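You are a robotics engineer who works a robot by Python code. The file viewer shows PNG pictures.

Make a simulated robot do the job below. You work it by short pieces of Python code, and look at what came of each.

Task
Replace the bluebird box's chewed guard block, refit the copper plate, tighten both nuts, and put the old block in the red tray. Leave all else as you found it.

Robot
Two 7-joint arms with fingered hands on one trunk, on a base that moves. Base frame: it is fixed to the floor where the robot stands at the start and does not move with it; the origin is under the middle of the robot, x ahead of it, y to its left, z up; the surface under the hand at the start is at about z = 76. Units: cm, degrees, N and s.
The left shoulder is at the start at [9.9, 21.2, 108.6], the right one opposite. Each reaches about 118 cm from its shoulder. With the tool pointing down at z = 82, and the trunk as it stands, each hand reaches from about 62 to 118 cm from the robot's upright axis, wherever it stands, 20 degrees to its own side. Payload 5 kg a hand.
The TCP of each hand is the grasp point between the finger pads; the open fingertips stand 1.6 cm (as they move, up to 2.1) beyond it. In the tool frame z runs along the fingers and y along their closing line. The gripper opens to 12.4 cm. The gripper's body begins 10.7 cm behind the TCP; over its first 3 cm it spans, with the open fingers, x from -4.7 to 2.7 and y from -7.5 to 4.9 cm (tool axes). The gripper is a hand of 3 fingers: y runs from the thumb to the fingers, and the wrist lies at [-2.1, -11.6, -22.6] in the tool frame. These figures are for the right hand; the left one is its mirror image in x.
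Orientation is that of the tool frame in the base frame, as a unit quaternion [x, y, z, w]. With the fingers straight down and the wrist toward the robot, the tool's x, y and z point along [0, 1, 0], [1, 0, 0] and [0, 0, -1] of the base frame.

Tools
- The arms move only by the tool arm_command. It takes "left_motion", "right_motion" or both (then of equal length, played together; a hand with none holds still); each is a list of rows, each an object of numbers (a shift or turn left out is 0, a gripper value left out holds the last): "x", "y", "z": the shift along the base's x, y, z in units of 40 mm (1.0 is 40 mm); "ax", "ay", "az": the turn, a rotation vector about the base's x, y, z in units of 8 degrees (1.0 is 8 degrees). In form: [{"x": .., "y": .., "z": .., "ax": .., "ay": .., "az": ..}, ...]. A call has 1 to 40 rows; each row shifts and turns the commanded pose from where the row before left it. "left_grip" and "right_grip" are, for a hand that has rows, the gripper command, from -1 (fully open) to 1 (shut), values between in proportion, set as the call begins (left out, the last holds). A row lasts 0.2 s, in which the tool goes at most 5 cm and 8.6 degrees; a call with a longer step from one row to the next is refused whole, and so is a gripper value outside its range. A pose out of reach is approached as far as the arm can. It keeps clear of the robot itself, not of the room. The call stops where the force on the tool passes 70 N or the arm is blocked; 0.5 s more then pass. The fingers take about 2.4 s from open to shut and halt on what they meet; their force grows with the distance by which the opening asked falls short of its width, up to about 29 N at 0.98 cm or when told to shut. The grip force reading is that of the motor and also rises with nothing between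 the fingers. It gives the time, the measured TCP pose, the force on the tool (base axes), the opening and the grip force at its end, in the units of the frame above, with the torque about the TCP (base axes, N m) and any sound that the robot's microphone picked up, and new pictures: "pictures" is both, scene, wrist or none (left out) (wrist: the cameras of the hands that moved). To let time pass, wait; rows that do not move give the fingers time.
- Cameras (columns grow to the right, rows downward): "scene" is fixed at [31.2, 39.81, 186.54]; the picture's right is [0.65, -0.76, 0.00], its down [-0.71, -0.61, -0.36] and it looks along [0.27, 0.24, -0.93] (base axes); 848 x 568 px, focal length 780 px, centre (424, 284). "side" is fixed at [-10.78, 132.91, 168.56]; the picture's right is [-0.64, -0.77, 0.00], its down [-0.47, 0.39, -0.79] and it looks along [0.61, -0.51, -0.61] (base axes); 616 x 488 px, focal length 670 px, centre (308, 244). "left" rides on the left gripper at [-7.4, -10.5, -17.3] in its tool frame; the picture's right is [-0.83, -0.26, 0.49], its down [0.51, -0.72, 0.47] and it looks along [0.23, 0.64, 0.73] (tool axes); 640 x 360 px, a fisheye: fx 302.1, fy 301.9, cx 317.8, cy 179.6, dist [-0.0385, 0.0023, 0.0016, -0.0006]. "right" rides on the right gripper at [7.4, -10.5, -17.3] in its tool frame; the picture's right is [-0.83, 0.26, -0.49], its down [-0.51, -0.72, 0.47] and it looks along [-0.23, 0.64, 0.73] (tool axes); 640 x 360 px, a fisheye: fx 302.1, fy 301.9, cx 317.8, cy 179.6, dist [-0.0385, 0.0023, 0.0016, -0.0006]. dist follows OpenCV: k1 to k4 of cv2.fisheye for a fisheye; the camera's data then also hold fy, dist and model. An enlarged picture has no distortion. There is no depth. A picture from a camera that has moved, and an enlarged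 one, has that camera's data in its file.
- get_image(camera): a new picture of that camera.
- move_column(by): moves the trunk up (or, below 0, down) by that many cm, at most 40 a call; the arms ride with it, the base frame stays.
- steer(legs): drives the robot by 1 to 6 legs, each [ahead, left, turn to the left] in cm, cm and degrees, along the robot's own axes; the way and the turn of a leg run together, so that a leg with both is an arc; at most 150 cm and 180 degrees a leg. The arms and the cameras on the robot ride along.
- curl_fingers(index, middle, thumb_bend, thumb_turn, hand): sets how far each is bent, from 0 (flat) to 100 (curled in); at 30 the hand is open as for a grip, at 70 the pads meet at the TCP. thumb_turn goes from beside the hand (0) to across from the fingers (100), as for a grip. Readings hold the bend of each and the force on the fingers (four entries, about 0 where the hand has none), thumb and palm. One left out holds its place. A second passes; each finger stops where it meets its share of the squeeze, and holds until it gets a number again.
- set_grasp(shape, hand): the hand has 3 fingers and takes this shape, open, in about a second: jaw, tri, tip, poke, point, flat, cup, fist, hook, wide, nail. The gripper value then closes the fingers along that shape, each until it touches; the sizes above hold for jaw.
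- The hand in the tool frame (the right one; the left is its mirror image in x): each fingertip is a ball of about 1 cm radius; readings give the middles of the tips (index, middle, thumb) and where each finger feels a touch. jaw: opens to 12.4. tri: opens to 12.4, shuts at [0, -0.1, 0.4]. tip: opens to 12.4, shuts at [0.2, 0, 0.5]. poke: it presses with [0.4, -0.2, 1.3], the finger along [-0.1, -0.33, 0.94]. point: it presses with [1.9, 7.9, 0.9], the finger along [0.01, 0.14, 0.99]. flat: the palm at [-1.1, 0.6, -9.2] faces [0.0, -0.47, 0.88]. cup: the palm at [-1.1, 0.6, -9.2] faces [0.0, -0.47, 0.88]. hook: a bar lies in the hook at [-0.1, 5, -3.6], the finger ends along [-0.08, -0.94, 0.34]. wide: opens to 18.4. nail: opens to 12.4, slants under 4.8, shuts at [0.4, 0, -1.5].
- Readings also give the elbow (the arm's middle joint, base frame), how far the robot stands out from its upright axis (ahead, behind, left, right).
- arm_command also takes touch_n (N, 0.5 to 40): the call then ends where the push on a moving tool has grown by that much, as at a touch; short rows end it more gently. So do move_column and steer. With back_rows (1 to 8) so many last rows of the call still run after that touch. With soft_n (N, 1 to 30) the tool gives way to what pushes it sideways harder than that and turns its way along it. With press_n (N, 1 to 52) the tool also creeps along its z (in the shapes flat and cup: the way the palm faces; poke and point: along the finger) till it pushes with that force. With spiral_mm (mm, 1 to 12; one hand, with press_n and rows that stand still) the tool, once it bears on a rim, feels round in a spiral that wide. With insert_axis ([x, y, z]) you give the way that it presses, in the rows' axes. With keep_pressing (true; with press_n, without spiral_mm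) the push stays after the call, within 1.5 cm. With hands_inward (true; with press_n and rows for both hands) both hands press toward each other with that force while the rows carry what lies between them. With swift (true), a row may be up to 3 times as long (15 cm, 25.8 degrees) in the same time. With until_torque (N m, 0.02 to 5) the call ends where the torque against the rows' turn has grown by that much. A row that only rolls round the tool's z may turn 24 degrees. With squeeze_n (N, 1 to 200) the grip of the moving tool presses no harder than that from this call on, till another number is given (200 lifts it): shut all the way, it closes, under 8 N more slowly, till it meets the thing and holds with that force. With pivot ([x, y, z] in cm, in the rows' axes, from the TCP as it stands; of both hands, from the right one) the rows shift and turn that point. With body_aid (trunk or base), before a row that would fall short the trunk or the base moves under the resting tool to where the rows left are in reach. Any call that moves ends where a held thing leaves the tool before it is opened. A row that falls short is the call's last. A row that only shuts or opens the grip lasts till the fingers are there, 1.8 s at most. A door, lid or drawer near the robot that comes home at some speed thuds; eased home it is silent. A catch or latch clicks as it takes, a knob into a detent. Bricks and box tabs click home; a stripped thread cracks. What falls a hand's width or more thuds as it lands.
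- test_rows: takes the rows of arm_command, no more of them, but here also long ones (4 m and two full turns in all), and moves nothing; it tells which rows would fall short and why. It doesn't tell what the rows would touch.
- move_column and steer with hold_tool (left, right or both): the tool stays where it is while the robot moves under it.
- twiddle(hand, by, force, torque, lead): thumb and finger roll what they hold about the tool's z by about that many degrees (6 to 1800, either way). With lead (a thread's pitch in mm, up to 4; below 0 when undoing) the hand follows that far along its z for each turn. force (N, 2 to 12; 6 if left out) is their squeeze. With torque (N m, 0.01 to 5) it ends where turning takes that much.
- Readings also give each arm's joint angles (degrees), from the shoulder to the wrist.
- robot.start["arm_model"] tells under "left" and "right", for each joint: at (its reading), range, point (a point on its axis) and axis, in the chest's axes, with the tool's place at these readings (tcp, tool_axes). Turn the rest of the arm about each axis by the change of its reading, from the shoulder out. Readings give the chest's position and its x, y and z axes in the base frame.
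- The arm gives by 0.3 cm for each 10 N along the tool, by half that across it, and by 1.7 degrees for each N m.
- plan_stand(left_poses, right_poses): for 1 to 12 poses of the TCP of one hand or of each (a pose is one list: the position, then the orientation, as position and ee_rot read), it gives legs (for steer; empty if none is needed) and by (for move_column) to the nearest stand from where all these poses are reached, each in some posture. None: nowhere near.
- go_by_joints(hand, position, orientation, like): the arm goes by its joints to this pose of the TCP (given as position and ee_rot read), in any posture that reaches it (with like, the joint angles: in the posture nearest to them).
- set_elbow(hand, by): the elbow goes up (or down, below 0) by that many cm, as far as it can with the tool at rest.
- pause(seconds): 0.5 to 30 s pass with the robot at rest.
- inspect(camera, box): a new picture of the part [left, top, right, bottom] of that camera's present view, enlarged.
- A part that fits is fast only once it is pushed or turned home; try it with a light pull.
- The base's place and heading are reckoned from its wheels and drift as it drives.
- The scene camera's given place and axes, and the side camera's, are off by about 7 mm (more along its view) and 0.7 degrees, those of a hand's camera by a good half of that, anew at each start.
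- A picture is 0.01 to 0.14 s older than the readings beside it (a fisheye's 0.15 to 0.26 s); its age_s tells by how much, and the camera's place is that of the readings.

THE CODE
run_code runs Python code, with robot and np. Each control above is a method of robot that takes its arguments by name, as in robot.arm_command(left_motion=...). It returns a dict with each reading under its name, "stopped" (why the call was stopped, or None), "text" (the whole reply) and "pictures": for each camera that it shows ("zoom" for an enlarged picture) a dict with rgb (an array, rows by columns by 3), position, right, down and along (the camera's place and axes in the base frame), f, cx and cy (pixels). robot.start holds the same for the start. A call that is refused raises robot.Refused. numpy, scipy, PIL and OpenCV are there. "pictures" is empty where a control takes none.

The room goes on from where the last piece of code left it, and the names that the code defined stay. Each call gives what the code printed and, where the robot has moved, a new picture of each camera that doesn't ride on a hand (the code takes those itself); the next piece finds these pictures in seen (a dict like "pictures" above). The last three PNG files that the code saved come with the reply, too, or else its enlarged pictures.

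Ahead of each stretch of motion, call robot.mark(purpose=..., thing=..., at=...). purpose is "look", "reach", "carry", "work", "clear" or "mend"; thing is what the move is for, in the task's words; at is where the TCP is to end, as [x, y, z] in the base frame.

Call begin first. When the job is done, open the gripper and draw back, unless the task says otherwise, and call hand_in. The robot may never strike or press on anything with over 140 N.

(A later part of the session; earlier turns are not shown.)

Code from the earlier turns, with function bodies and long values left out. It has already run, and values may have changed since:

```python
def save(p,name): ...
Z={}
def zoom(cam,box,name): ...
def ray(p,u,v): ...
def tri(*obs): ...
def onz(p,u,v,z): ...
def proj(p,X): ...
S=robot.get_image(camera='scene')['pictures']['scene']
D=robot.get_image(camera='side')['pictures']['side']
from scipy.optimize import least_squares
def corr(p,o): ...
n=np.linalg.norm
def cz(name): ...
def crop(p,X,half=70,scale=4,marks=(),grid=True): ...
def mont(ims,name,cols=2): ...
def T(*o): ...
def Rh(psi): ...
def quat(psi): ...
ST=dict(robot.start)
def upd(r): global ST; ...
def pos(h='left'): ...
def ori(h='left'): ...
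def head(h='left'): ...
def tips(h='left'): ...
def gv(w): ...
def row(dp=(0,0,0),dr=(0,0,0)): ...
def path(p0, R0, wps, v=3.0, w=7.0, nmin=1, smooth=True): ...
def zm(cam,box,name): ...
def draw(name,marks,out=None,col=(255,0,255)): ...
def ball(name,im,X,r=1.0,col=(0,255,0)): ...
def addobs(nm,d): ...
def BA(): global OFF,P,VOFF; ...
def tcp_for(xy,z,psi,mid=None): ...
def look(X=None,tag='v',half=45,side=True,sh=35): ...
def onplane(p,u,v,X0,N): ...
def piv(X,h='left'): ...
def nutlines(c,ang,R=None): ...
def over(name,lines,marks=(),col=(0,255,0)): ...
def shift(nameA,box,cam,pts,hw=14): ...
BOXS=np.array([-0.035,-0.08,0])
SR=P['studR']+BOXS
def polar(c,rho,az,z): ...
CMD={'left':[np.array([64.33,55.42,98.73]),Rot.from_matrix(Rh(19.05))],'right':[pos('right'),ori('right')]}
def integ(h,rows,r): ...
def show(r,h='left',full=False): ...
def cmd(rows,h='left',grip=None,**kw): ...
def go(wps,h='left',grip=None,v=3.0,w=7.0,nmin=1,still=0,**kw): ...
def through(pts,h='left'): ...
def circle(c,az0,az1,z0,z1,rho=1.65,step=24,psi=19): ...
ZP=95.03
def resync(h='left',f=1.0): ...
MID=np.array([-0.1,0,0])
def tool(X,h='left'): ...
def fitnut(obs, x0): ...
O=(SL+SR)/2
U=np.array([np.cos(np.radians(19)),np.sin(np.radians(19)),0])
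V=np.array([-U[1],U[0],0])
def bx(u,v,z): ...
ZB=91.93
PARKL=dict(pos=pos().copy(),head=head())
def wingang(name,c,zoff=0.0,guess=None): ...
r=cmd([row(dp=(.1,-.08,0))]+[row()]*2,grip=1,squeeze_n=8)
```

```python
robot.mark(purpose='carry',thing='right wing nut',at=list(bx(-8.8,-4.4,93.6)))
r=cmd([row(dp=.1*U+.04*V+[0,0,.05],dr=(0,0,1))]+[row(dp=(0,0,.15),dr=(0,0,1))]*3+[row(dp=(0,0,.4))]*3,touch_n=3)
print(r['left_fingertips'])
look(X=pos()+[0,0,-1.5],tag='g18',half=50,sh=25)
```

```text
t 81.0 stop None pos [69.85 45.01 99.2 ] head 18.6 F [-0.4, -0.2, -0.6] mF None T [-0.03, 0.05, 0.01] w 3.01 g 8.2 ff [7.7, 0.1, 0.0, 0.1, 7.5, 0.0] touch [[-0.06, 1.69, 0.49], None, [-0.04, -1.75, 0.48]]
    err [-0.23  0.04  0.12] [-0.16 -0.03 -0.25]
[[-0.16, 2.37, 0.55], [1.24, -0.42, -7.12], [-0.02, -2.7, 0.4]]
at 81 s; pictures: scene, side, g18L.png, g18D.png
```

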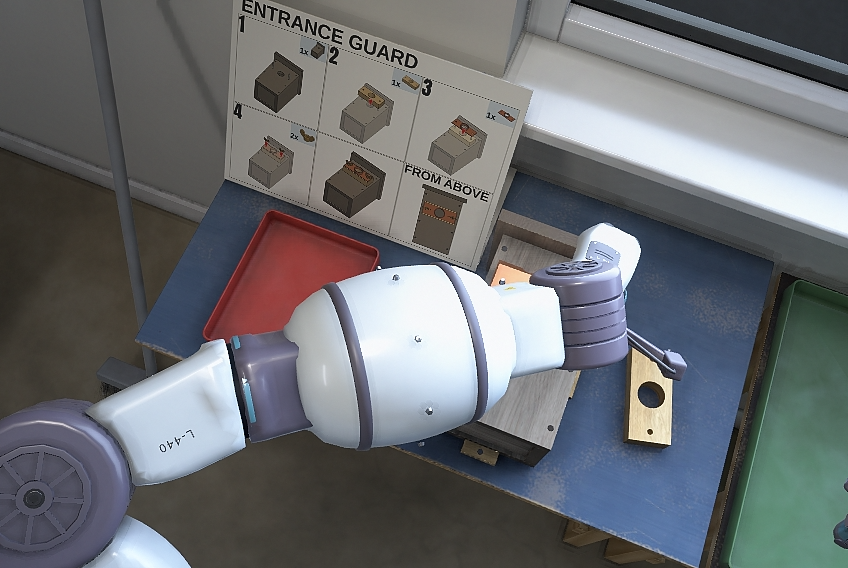

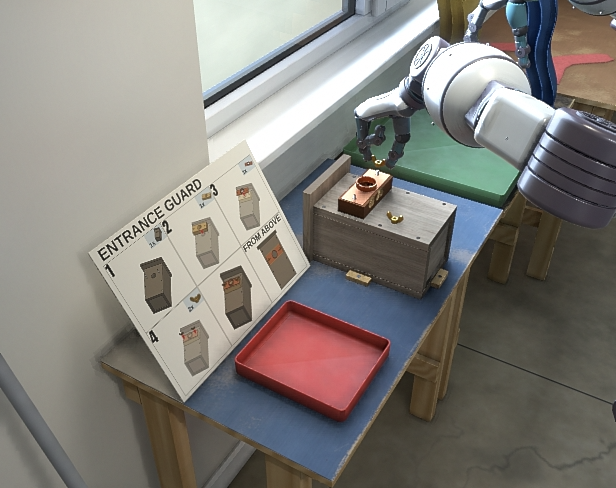

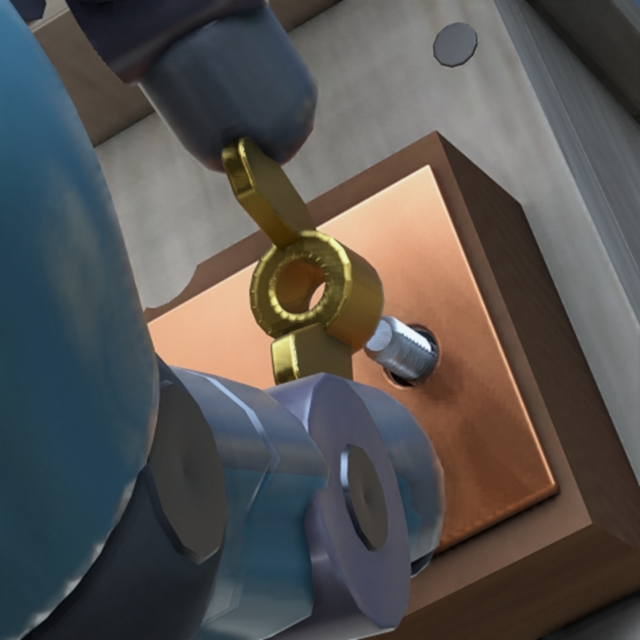

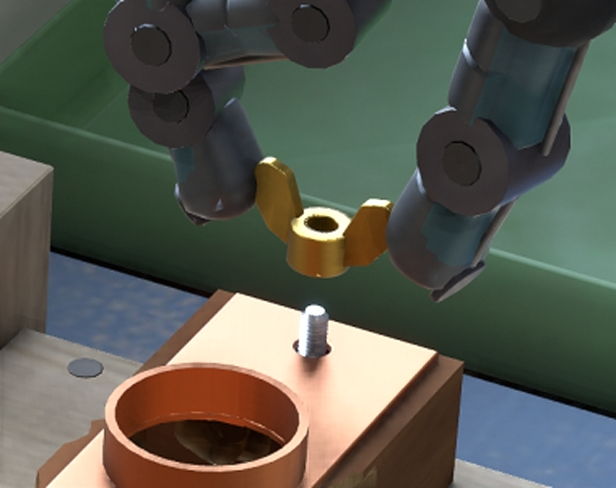

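```python
M=ori().as_matrix()
for nm,(u,v),x in(('thumb nail',(436,302),0),('index nail',(196,224),-.15)):
    X=onplane(cz('g18D'),u,v,pos()+M[:,0]*x,M[:,0]);print(nm,M.T@(X-pos()))
PR=bx(-8.8,-4.4,93.7)
r=go([(bx(-6.3,-4.6,99.0),19),(PR+[0,0,2],19),(PR+[0,0,.5],19)],v=2.2)
r=cmd([row(dp=(0,0,-.12))]*7,touch_n=1.5)
robot.mark(purpose='clear',thing='right wing nut',at=list(pos()+[0,0,4]))
r=cmd([row()]*3,grip=gv(4.4))
PARKR=dict(pos=pos().copy(),head=head())
look(X=pos()+[0,0,-1.2],tag='parkR',half=50,sh=25)
t=tcp_for(O,96.62,19)
robot.mark(purpose='reach',thing='copper plate',at=list(t))
r=go([(CMD['left'][0]+[0,0,3],19),(CMD['left'][0]+[1,.6,5.4],19),(t+[0,0,2.8],19),(t+[0,0,1.4],19)],v=2.2,still=1,grip=gv(5.0))
print(r['left_fingertips'])
look(X=O,tag='g19',half=80,sh=35)
```

```text
thumb nail [-0.   -2.82  1.99]
index nail [-0.15  2.85  1.93]
t 82.7 stop None pos [61.25 42.6  94.21] head 18.6 F [-0.6, 0.0, 0.7] mF None T [0.03, 0.0, -0.01] w 3.01 g 8.2 ff [7.6, 0.1, 0.1, 0.0, 7.4, 0.0] touch [[-0.13, 1.76, 0.51], None, [-0.05, -1.9, 0.43]]
    err [-0.11 -0.09  0.01] [ 0.    0.   -0.45]
t 84.5 stop stopped in row 6 (left hand): the force on the tool changed by as much as was asked; the commanded pose now lies on the row's line, as far along as the tool got pos [61.15 42.82 93.81] head 18.6 F [0.5, 0.3, 0.5] mF None T [0.0, 0.04, 0.0] w 2.98 g 7.7 ff [8.2, 0.1, 0.0, 0.0, 8.3, 0.1] touch [[-0.14, 1.7, 0.46], None, [-0.11, -1.79, 0.49]]
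    ["stopped in row 6 (left hand): the force on the tool changed by as much as was asked; the commanded pose now lies on the row's line, as far along as the tool got"]
t 86.3 stop None pos [61.16 42.83 93.76] head 18.6 F [-0.1, 0.3, 0.6] mF [-0.01, -0.09, 0.63] T [0.04, -0.03, 0.01] w 4.22 g 0.0 ff [0.0, 0.1, 0.0, 0.1, 0.0, 0.0] touch None
    err [ 0.01  0.01 -0.05] [0. 0. 0.]
t 88.4 stop None pos [68.32 49.67 98.  ] head 19.5 F [-0.8, 0.0, -0.3] mF None T [-0.03, 0.0, -0.02] w 4.71 g 0.2 ff [0.0, 0.0, 0.0, 0.0, 0.0, 0.0] touch None
    err [ 0.1  -0.14 -0.02] [0.23 0.12 0.54]
[[0.03, 3.52, 0.47], [1.3, -0.38, -5.75], [0.03, -3.56, 0.39]]
at 88 s; pictures: scene, side, parkRD.png, g19L.png, g19D.png
```

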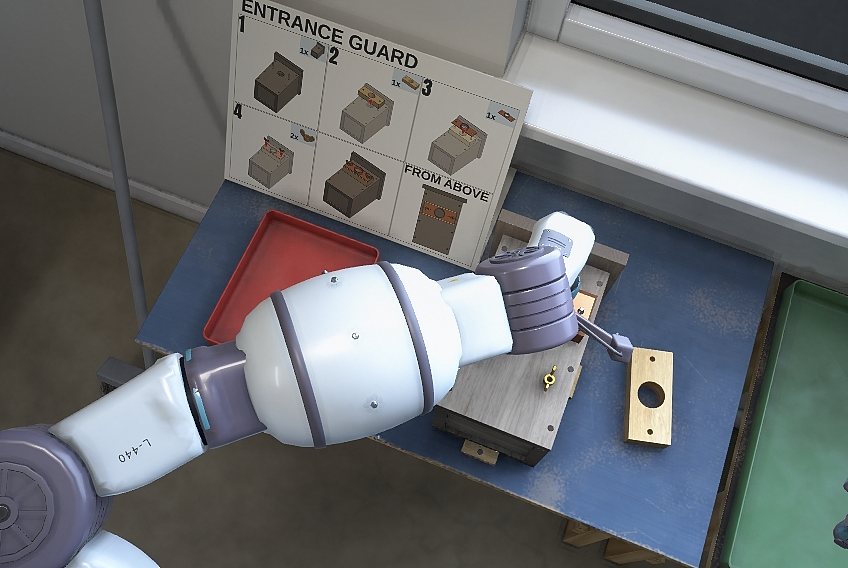

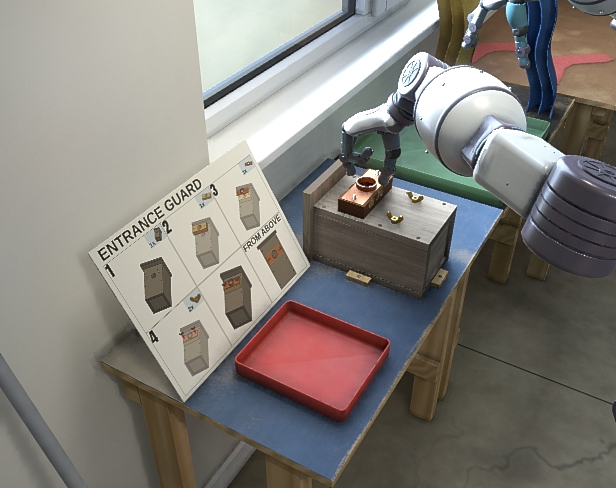

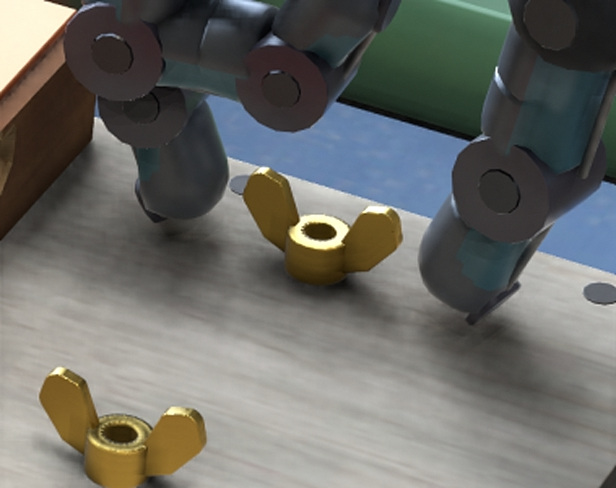

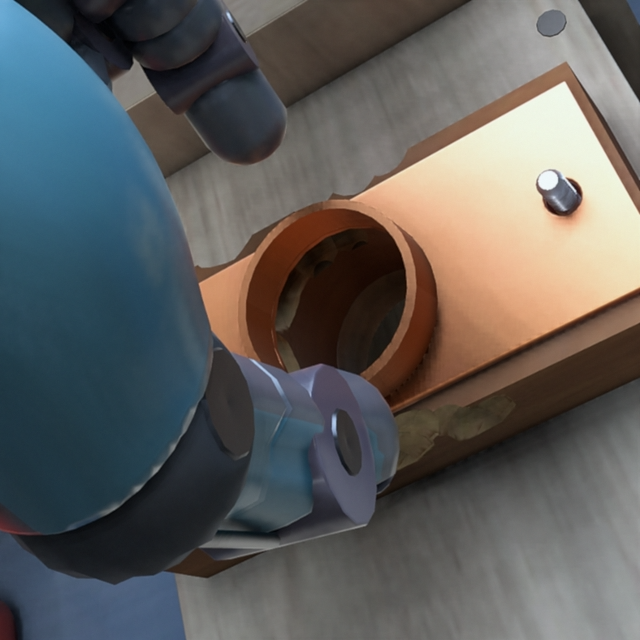

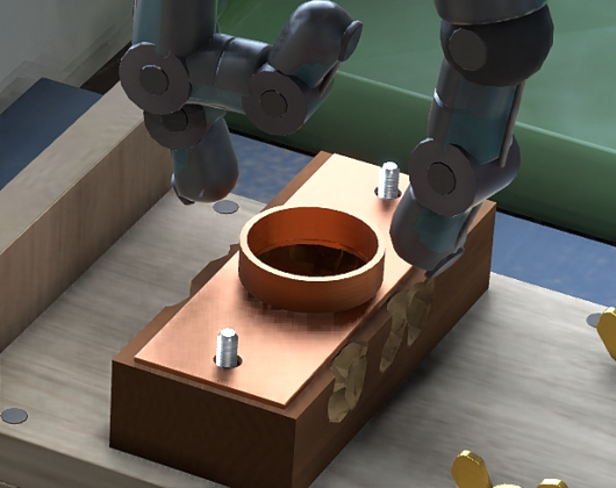

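```python
def circ(c,r,n_=48):
    a=np.linspace(0,2*np.pi,n_+1);return np.array(c)+np.c_[r*np.cos(a),r*np.sin(a),0*a]
def fitcircle(name,px,z):
    Q=np.array([onz(cz(name),u,v,z)[:2] for u,v in px])
    s=least_squares(lambda x:n(Q-x[:2],axis=1)-x[2],np.r_[Q.mean(0),2]);return s.x
cfit=fitcircle('g19L',[(239,298),(251,254),(283,217),(332,199),(380,212),(410,248),(417,296),(404,340)],96.2)
print(cfit,tool([*cfit[:2],96.2]),'stud',onz(cz('g19L'),548,180,95.99),SR)
th=tool([*cfit[:2],96.2])
c=CMD['left'][0]+Rh(19)@np.array([th[0]+.05,th[1],0]);c[2]=96.72
r=go([(c,19)],v=.7)
r=cmd([row()]*2,grip=1,squeeze_n=10)
print(r['left_fingertips'])
look(X=O,tag='g20',half=80,sh=35)
```

```text
[67.77 49.45  2.05] [-0.03 -0.59  1.8 ] stud [69.45 44.71 95.99] [69.94 44.81 96.  ]
t 89.7 stop None pos [67.77 49.66 96.72] head 19.5 F [1.2, 0.0, 0.3] mF None T [0.0, 0.0, -0.04] w 4.7 g 0.0 ff [0.4, 0.1, 0.1, 0.0, 0.0, 0.1] touch [[0.09, 2.58, 0.52], None, None]
    err [0.11 0.02 0.  ] [ 0.25 -0.04  0.54]
t 91.6 stop None pos [67.76 49.65 96.71] head 19.5 F [-0.1, -0.2, -0.2] mF [-0.24, 0.06, -0.16] T [0.0, 0.0, 0.03] w 3.95 g 9.5 ff [8.1, 0.1, 0.0, 0.0, 8.1, 0.1] touch [[0.19, 2.61, 0.48], None, [0.11, -1.59, 0.43]]
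    err [ 0.1   0.01 -0.01] [ 0.25 -0.04  0.54]
[[-0.01, 3.29, 0.53], [1.35, -0.41, -6.73], [0.04, -2.39, 0.32]]
at 92 s; pictures: scene, side, g20L.png, g20D.png
```

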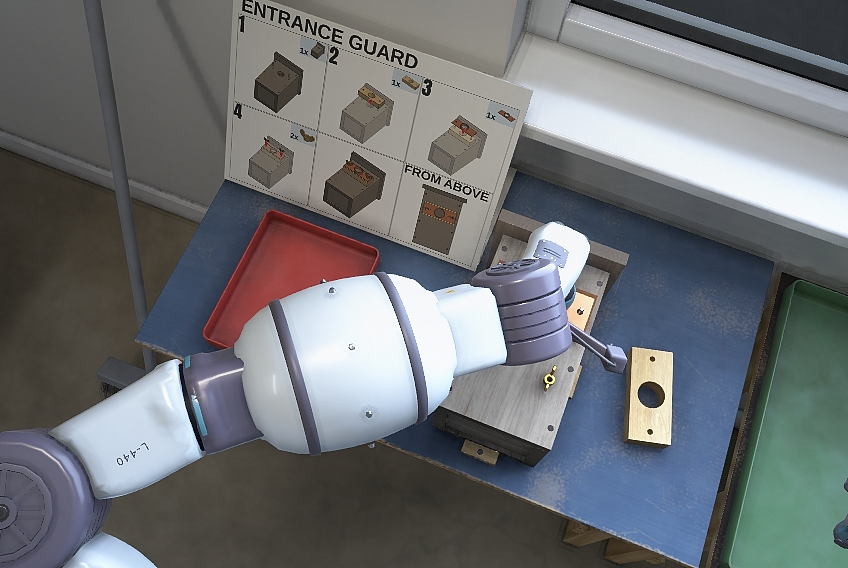

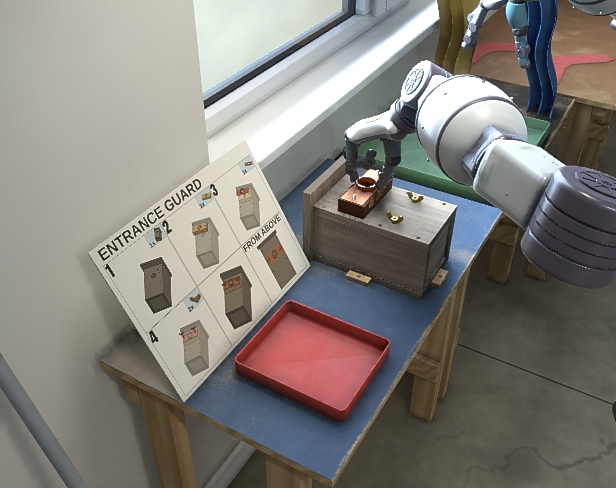

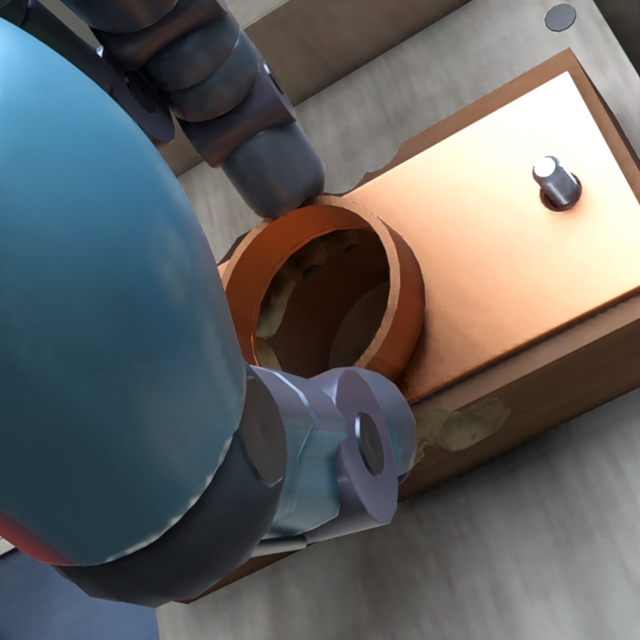

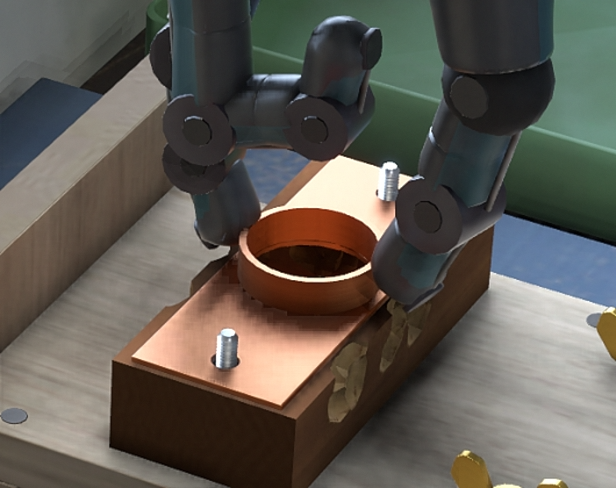

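```python
print('stud',onz(cz('g20L'),544,166,95.99),SR,'nail',onz(cz('g20L'),560,17,91.93),P['nailFR']+BOXS,Z['g19L']['age_s'],Z['g20L']['age_s'])
GRIPP=dict(pos=pos().copy(),head=head(),tips=ST['left_fingertips'])
POFF=np.array([0.1,0.5,0])
PP=tcp_for(bx(-14.0,0,0),93.75,19,POFF)
robot.mark(purpose='carry',thing='copper plate',at=list(PP))
r=cmd([row(dp=(0,0,.25))]*2+[row(dp=(0,0,.5))]*3,touch_n=4)
print(r['left_fingertips'])
look(X=O+[0,0,1],tag='g21',half=80,sh=35)
```

```text
stud [69.89 44.82 95.99] [69.94 44.81 96.  ] nail [76.   45.4  91.93] [76.04 45.42 91.93] 0.239 0.234
t 92.9 stop None pos [67.7  49.57 98.6 ] head 19.5 F [0.3, 0.6, -0.8] mF None T [0.01, 0.02, 0.02] w 3.95 g 9.9 ff [8.0, 0.0, 0.0, 0.0, 7.9, 0.0] touch [[0.14, 2.54, 0.5], None, [0.18, -1.66, 0.49]]
    err [ 0.04 -0.07 -0.12] [ 0.25 -0.04  0.54]
[[-0.01, 3.29, 0.53], [1.33, -0.15, -7.09], [0.04, -2.39, 0.32]]
at 93 s; pictures: scene, side, g21L.png, g21D.png
```

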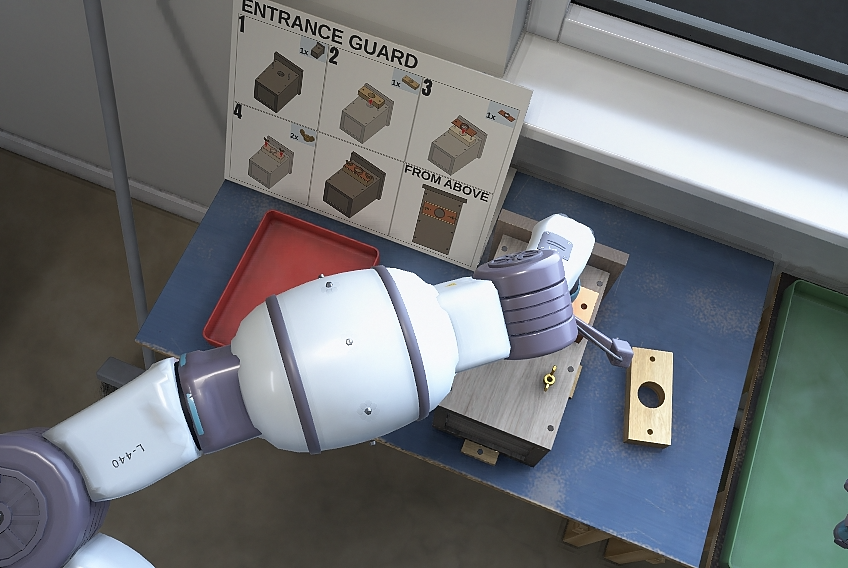

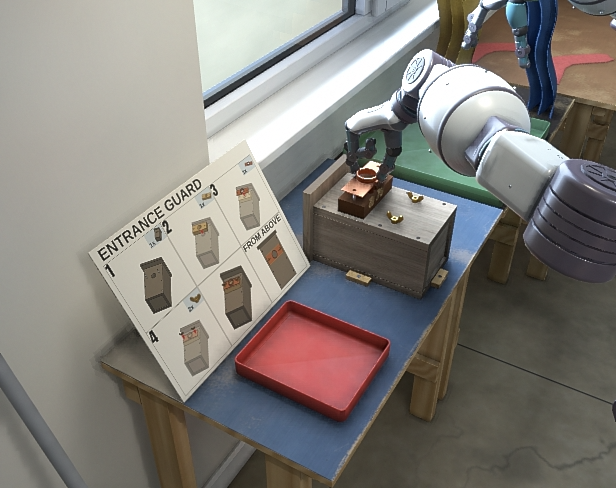

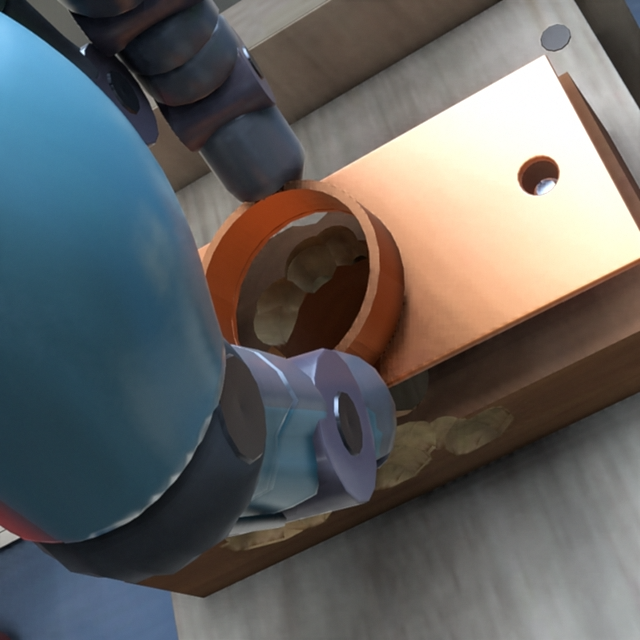

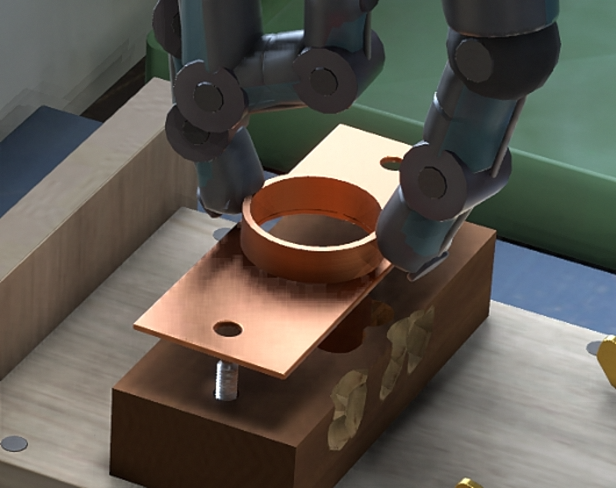

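```python
def uv(X): d=np.array(X)-O; return np.array([d@U,d@V,X[2]])
print(uv(onz(cz('box2'),212,412,ZB)+BOXS),uv(onz(cz('box2'),444,505,ZB)+BOXS),uv(PARKL['pos']),uv(PARKR['pos']))
PP=tcp_for(bx(-13.9,0,0),93.75,19,POFF)
r=go([(bx(-11,0,98.6),19),(PP+[0,0,2.8],19),(PP+[0,0,.55],19)],v=2.2)
r=cmd([row(dp=(0,0,-.12))]*8,touch_n=2)
look(X=pos()+[0,0,-1.2],tag='g22',half=80,sh=35)
```

```text
[-16.98   7.44  91.93] [-17.04  -7.41  91.93] [-8.53  4.46 93.86] [-8.95 -4.2  93.76]
t 95.3 stop None pos [54.74 44.89 94.39] head 19.5 F [1.1, 0.8, -1.6] mF None T [0.02, 0.05, 0.01] w 3.91 g 9.8 ff [7.8, 0.1, 0.0, 0.0, 7.6, 0.1] touch [[0.1, 2.61, 0.47], None, [0.13, -1.65, 0.47]]
    err [ 0.07 -0.05  0.09] [ 0.25 -0.04  0.54]
t 97.2 stop stopped in row 7 (left hand): the force on the tool changed by as much as was asked; the commanded pose now lies on the row's line, as far along as the tool got pos [54.85 44.82 93.77] head 19.5 F [0.5, -0.4, -0.6] mF None T [-0.01, 0.04, 0.02] w 3.87 g 10.0 ff [8.1, 0.1, 0.1, 0.0, 7.8, 0.0] touch [[0.08, 2.72, 0.55], None, [0.15, -1.6, 0.59]]
    ["stopped in row 7 (left hand): the force on the tool changed by as much as was asked; the commanded pose now lies on the row's line, as far along as the tool got"]
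at 97 s; pictures: scene, side, g22L.png, g22D.png
```

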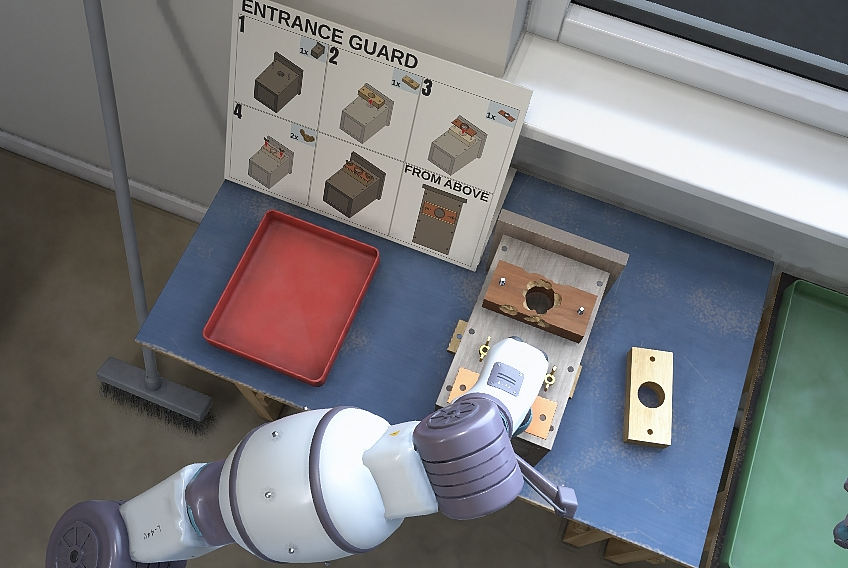

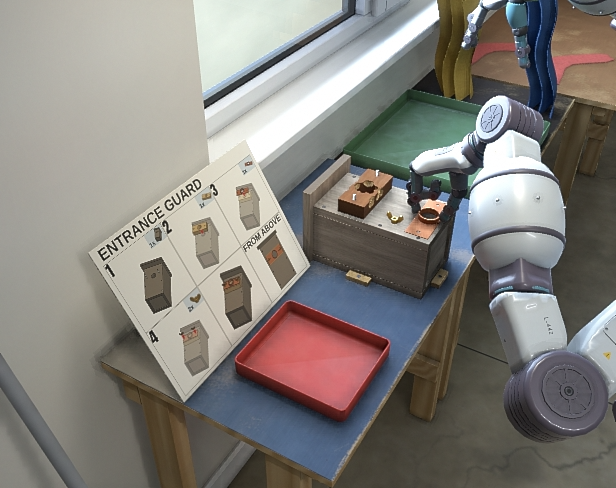

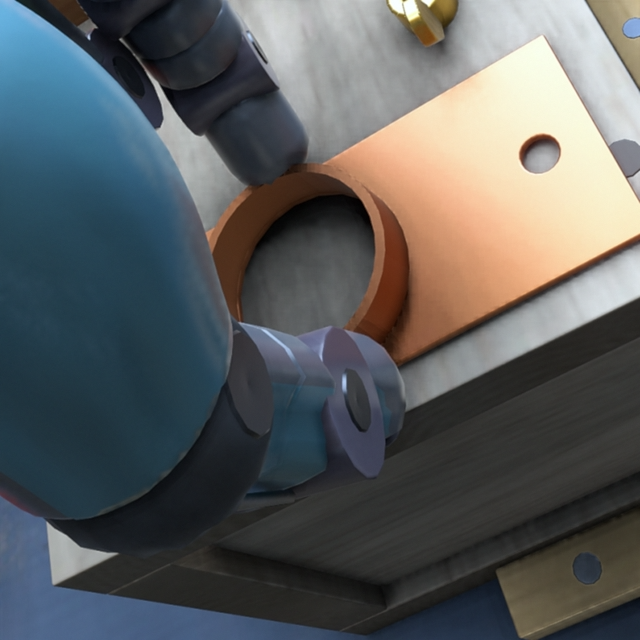

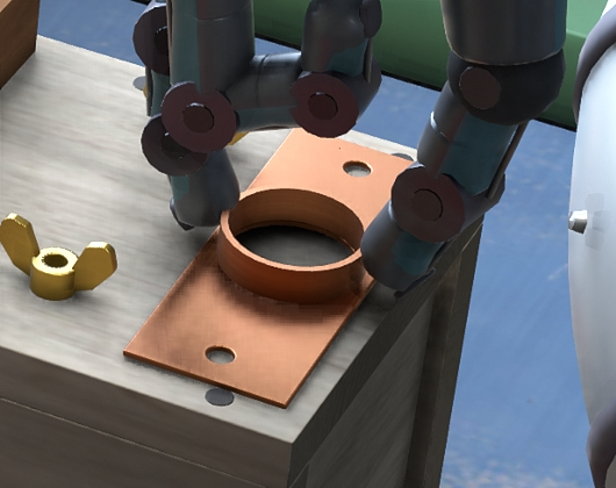

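```python
robot.mark(purpose='clear',thing='copper plate',at=list(pos()+[0,0,5]))
r=cmd([row()]*3,grip=gv(5.2))
PARKP=dict(pos=pos().copy(),head=head())
look(X=pos()+[0,0,-1.2],tag='parkP',half=80,sh=35)
JM=np.array([0.1,0,0])
t=tcp_for(O,94.1,19,JM)
robot.mark(purpose='reach',thing='old block',at=list(t))
r=go([(CMD['left'][0]+[0,0,3],19),(CMD['left'][0]+[1.5,.5,5.5],19),(t+[-3,-1,5.5],19)],v=2.5)
r=robot.set_grasp(shape='jaw',hand='left');show(r)
r=go([(t+[0,0,5],19),(t+[0,0,4.2],19)],grip=gv(7.6),nmin=5,still=2)
print(r['left_fingertips'])
look(X=O,tag='g23',half=90,sh=45)
NBC=(P['nbHF']+P['nbHN'])/2;d=P['nbHF']-P['nbHN'];NBA=np.degrees(np.arctan2(d[1],d[0]));print(NBC,NBA)
rows=path(*CMD['right'],[((71,24,103),70),((NBC[0],NBC[1],90),NBA+90),((NBC[0],NBC[1],80),NBA+90),((NBC[0],NBC[1],92),NBA+90),((71,36,101),70),((O[0],O[1],99),19),((O[0],O[1],94),19)],v=5,w=15,smooth=False)
print(len(rows));print(robot.test_rows(right_motion=rows)['text'])
TC=np.mean([onz(cz('tray'),u,v,80.8) for u,v in((225,53),(583,195),(418,440),(33,265))],0);print(TC,uv(TC))
rows=path(*CMD['left'],[(t+[0,0,6],19),((TC[0],TC[1],98),19),((TC[0],TC[1],80.3),19)],v=5,w=15,smooth=False)
print(robot.test_rows(left_motion=rows)['text'])
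```

```text
t 99.0 stop None pos [54.85 44.82 93.78] head 19.5 F [0.0, 0.2, -0.4] mF [0.25, 0.05, -0.02] T [0.01, 0.03, 0.02] w 5.33 g 0.2 ff [0.1, 0.0, 0.0, 0.0, 0.0, 0.1] touch None
    err [0.   0.   0.01] [ 0.03 -0.16 -0.  ]
t 101.2 stop None pos [65.11 48.65 99.64] head 18.8 F [-0.2, 1.0, 0.1] mF None T [-0.01, 0.04, 0.03] w 5.31 g 0.1 ff [0.1, 0.0, 0.1, 0.0, 0.0, 0.0] touch None
    err [-0.17  0.03  0.04] [-0.19  0.13 -0.2 ]
t 102.2 stop None pos [65.12 48.63 99.61] head 18.8 F [0.3, -0.3, -0.3] mF None T [0.01, -0.01, 0.03] w 11.97 g 0.1 ff [0.0, 0.0, 0.0, 0.1, 0.1, 0.1] touch None
t 103.8 stop None pos [68.09 49.64 98.35] head 18.8 F [-0.5, -0.4, -0.5] mF [0.28, 0.12, 0.36] T [-0.02, -0.01, -0.02] w 7.58 g 0.1 ff [0.0, 0.0, 0.0, 0.1, 0.0, 0.0] touch None
    err [-0.19  0.02  0.05] [-0.03  0.16 -0.2 ]
[[-0.75, 4.69, 0.47], [1.58, 4.84, 0.52], [-0.08, -4.83, 0.39]]
[72.57 30.88 80.77] 32.71184559378072
21
right hand would fall short: row 19, 20, 21 (row 19: the arm would meet the other arm; short by 2.1 cm and 7.0 degrees; the last pose is in reach with the trunk moved by 15.0 cm; with body_aid the robot looks for a place from which the rows are in reach)
right fingertips at the last pose, as now bent (base frame): [[74.7, 52.9, 93.6], [75.6, 50.5, 93.5], [61.5, 47.4, 93.8]]
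[51.07 78.28 80.8 ] [-6.95 32.6  80.8 ]
every row is in reach
left fingertips at the last pose, as now bent (base frame): [[55.6, 79.0, 79.8], [55.0, 81.3, 79.8], [46.3, 76.7, 79.9]]
at 104 s; pictures: scene, side, parkPD.png, g23L.png, g23D.png
```

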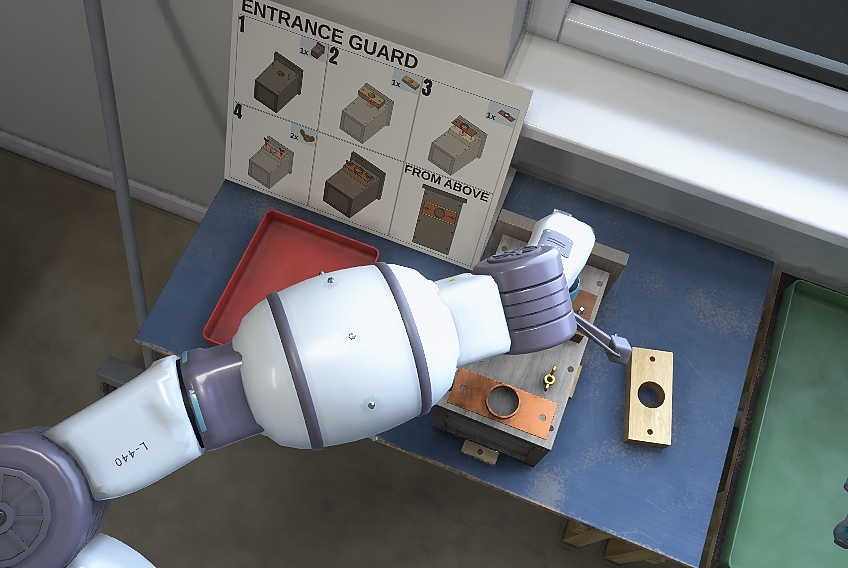

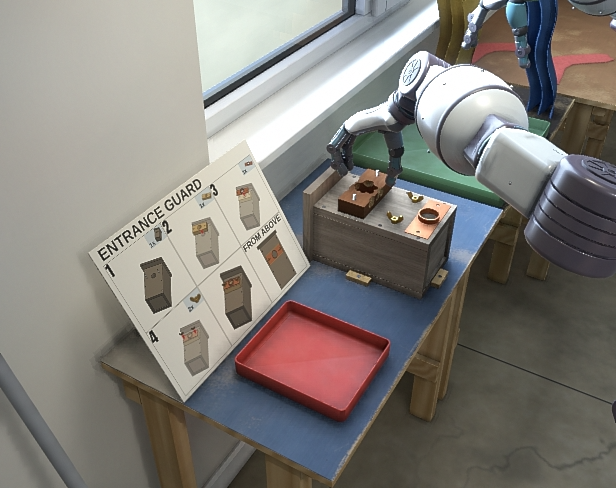

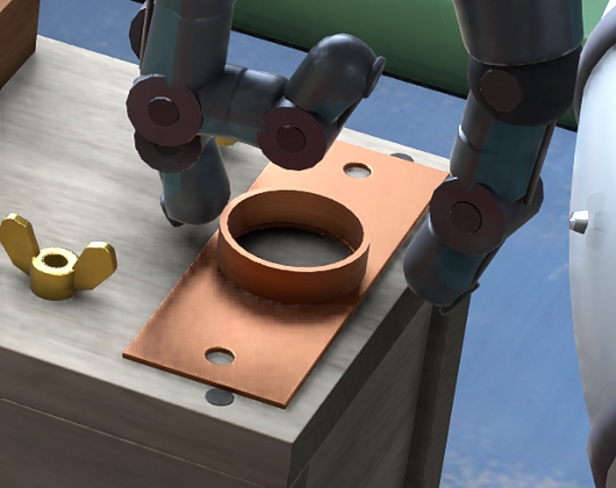

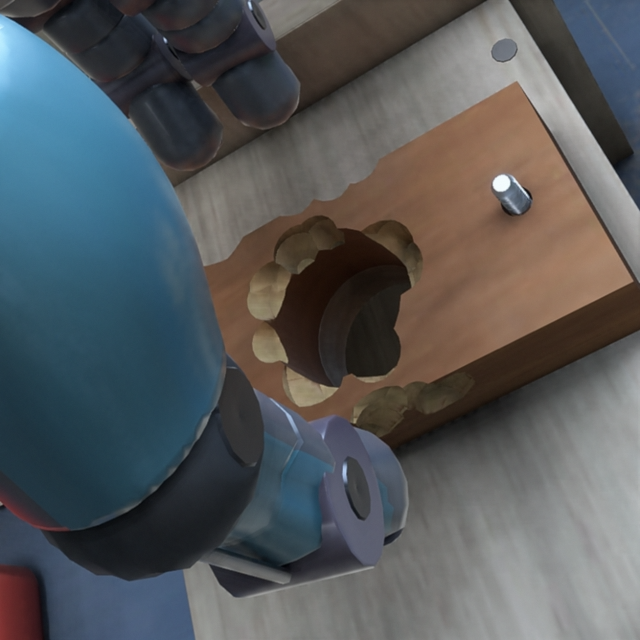

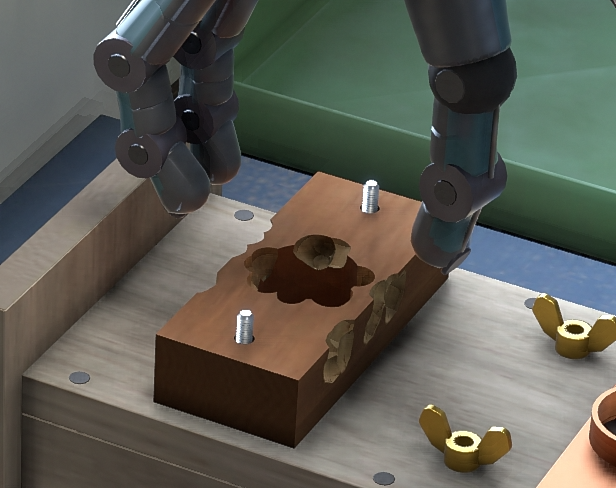

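```python
r=go([(t+[0.08,0,0],19)],v=1.0,grip=gv(7.1),touch_n=4)
if not r['stopped']:
    r=cmd([row()]*2,grip=1,squeeze_n=14)
    print(r['left_fingertips'])
    look(X=O+[0,0,-1.5],tag='g24',half=90,sh=45)
```

```text
t 106.0 stop None pos [68.24 49.57 94.07] head 18.8 F [-0.7, -0.1, 0.3] mF None T [0.0, -0.01, 0.02] w 7.09 g 0.1 ff [0.0, 0.1, 0.0, 0.1, 0.0, 0.0] touch None
    err [-0.12 -0.05 -0.03] [-0.03  0.16 -0.2 ]
t 107.7 stop None pos [68.21 49.59 94.08] head 18.8 F [-0.4, -0.1, -0.6] mF [0.32, 0.18, -0.19] T [0.0, -0.01, 0.01] w 5.14 g 13.9 ff [9.1, 4.9, 0.0, 0.0, 13.5, 0.0] touch [[-0.79, 2.81, 0.51], [1.54, 2.84, 0.46], [0.0, -3.03, 0.42]]
    err [-0.15 -0.03 -0.02] [-0.09  0.07 -0.2 ]
[[-0.86, 3.54, 0.5], [1.58, 3.58, 0.48], [-0.04, -3.86, 0.39]]
at 108 s; pictures: scene, side, g24L.png, g24D.png
```

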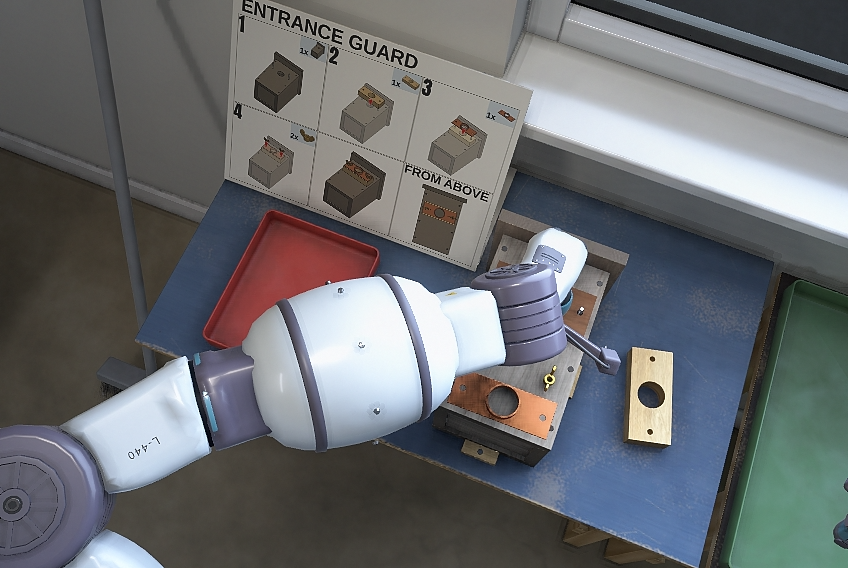

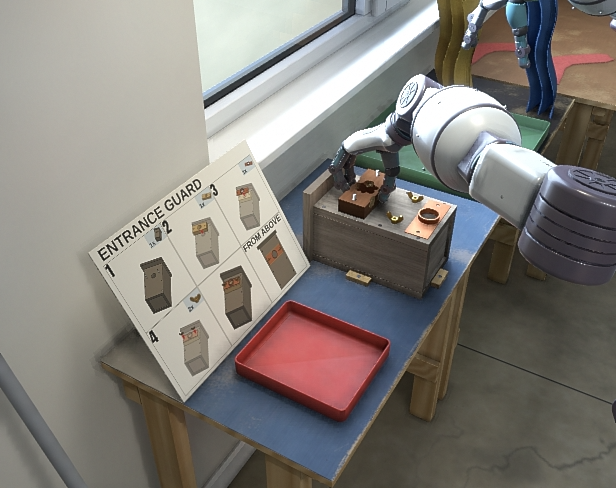

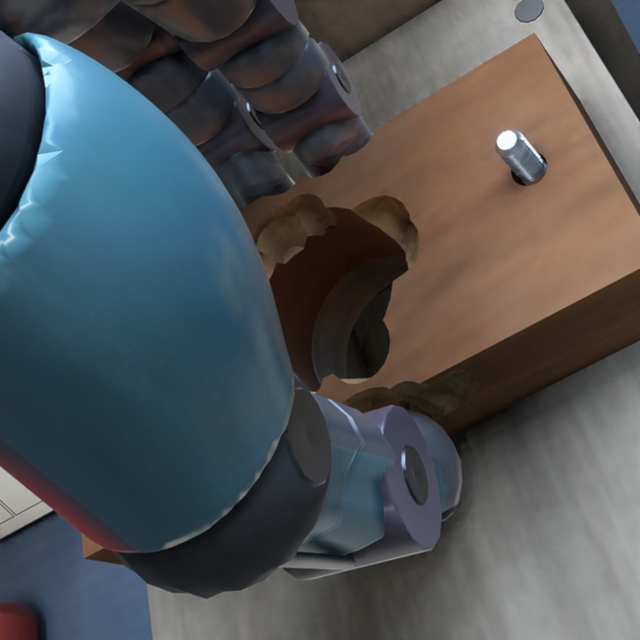

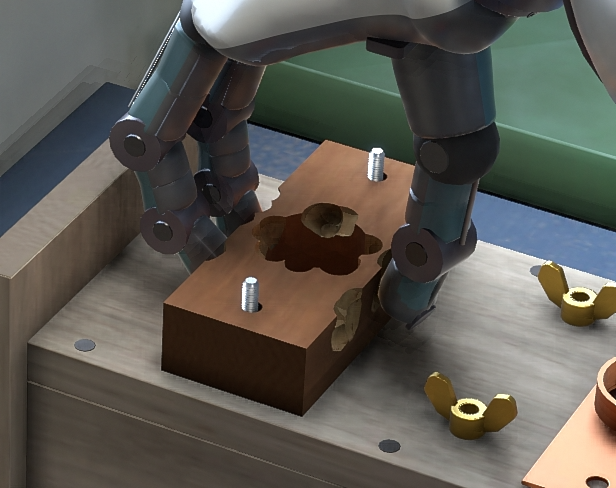

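```python
GRIPB=dict(pos=pos().copy(),head=head())
robot.mark(purpose='carry',thing='old block',at=[TC[0],TC[1],80.3])
r=cmd([row(dp=(0,0,.3))]+[row(dp=(0,0,.5))]*10,touch_n=7)
look(X=O+[0,0,0],tag='g25',half=90,sh=45)
```

```text
t 110.3 stop None pos [68.22 49.61 99.35] head 18.8 F [0.4, 0.1, -0.8] mF None T [-0.01, 0.0, -0.01] w 5.14 g 13.4 ff [9.0, 4.8, 0.0, 0.0, 13.8, 0.0] touch [[-0.76, 2.81, 0.57], [1.66, 2.69, 0.55], [0.04, -3.0, 0.43]]
    err [-0.14 -0.01 -0.05] [-0.09  0.07 -0.2 ]
at 110 s; pictures: scene, side, g25L.png, g25D.png
```

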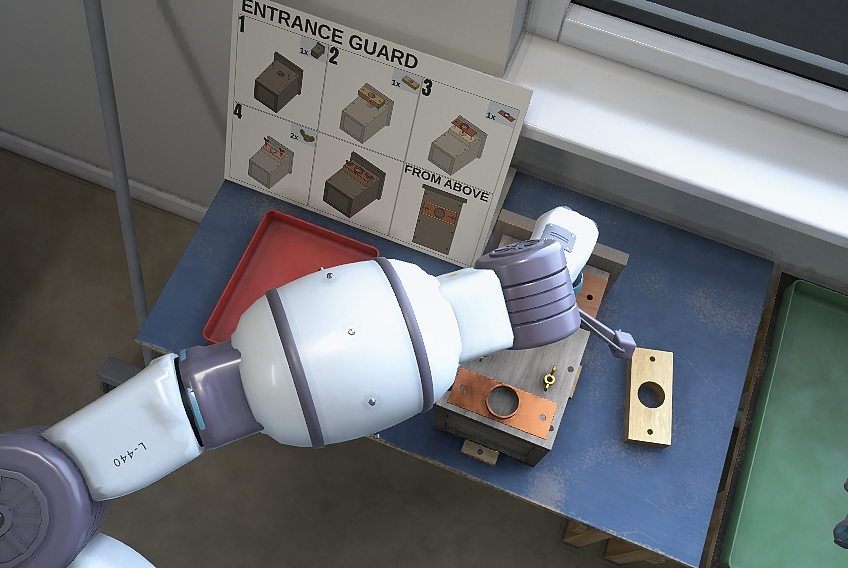

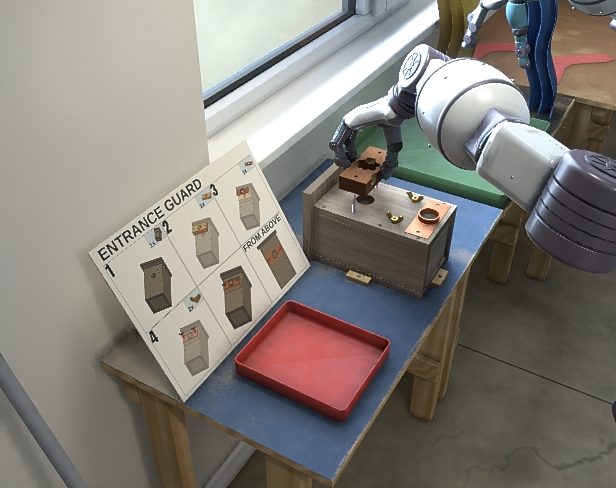

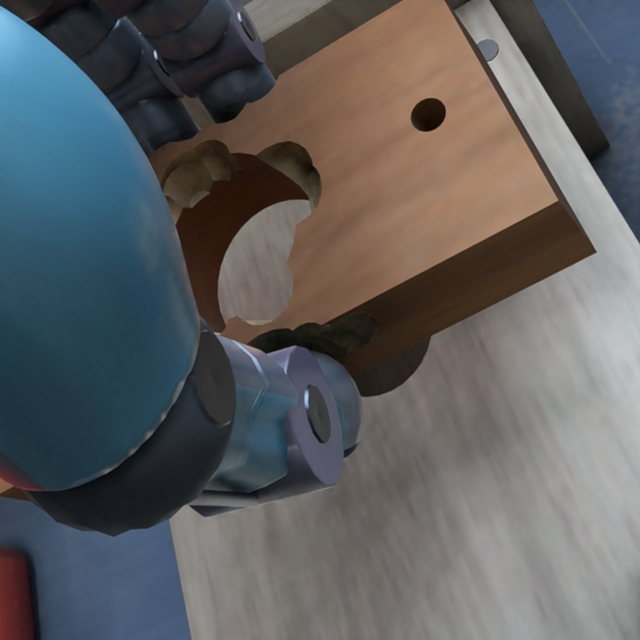

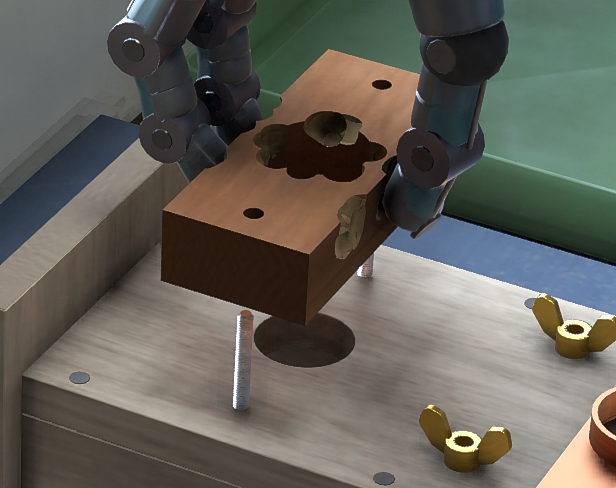

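```python
Dc=corr(D,OFF['side']);Sc=corr(S,OFF['scene'])
print('blue',onz(Dc,541,112,78),'yellow',onz(Dc,450,92,78),'green far',onz(Dc,550,122,80),onz(Dc,410,90,80))
def pathN(p0,R0,wps,N):
    lo,hi=0.2,5.0
    for _ in range(40):
        k=(lo+hi)/2;rows=path(p0,R0,wps,v=k,w=k*7/3)
        if len(rows)>N: lo=k
        else: hi=k
    rows=path(p0,R0,wps,v=hi,w=hi*7/3);return rows+[row()]*(N-len(rows))
def both(lrows,rrows,lg=None,rg=None,**kw):
    a=dict(left_motion=lrows,right_motion=rrows)
    if lg is not None:a['left_grip']=lg
    if rg is not None:a['right_grip']=rg
    r=robot.arm_command(**a,**kw);show(r,'left');integ('left',lrows,r);show(r,'right');integ('right',rrows,r);return r
PSI=NBA+90;JR=np.array([-0.1,0,0])
tn=tcp_for(NBC,80.05,PSI,JR)
CMD['right']=[pos('right'),ori('right')]
lw=[(bx(-3,10,99.6),19),(bx(-6,20,97),19),(bx(-6.95,30,89),19),(bx(-6.95,32.6,84),19),(bx(-6.95,32.6,81.1),19)]
rw=[((71,20,106),45),((tn[0]+.5,tn[1]-2,94),105),(tn+[0,0,8],PSI),(tn+[0,0,5],PSI)]
lr=pathN(*CMD['left'],lw,21);rr=pathN(*CMD['right'],rw,21)
print(max(n([w_['ax'],w_['ay'],w_['az']])*8 for w_ in rr))
print(robot.test_rows(left_motion=lr,right_motion=rr)['text'])
```

```text
blue [ 82.47 -38.04  78.  ] yellow [108.96 -28.07  78.  ] green far [ 75.1  -30.84  80.  ] [115.18 -16.18  80.  ]
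6.485599197975495
every row is in reach
left fingertips at the last pose, as now bent (base frame): [[54.5, 78.6, 80.6], [53.8, 80.9, 80.6], [47.4, 77.0, 80.7]]
right fingertips at the last pose, as now bent (base frame): [[68.0, 36.2, 84.7], [70.0, 37.7, 84.6], [76.5, 24.7, 84.9]]
at 110 s; pictures: scene, side
```

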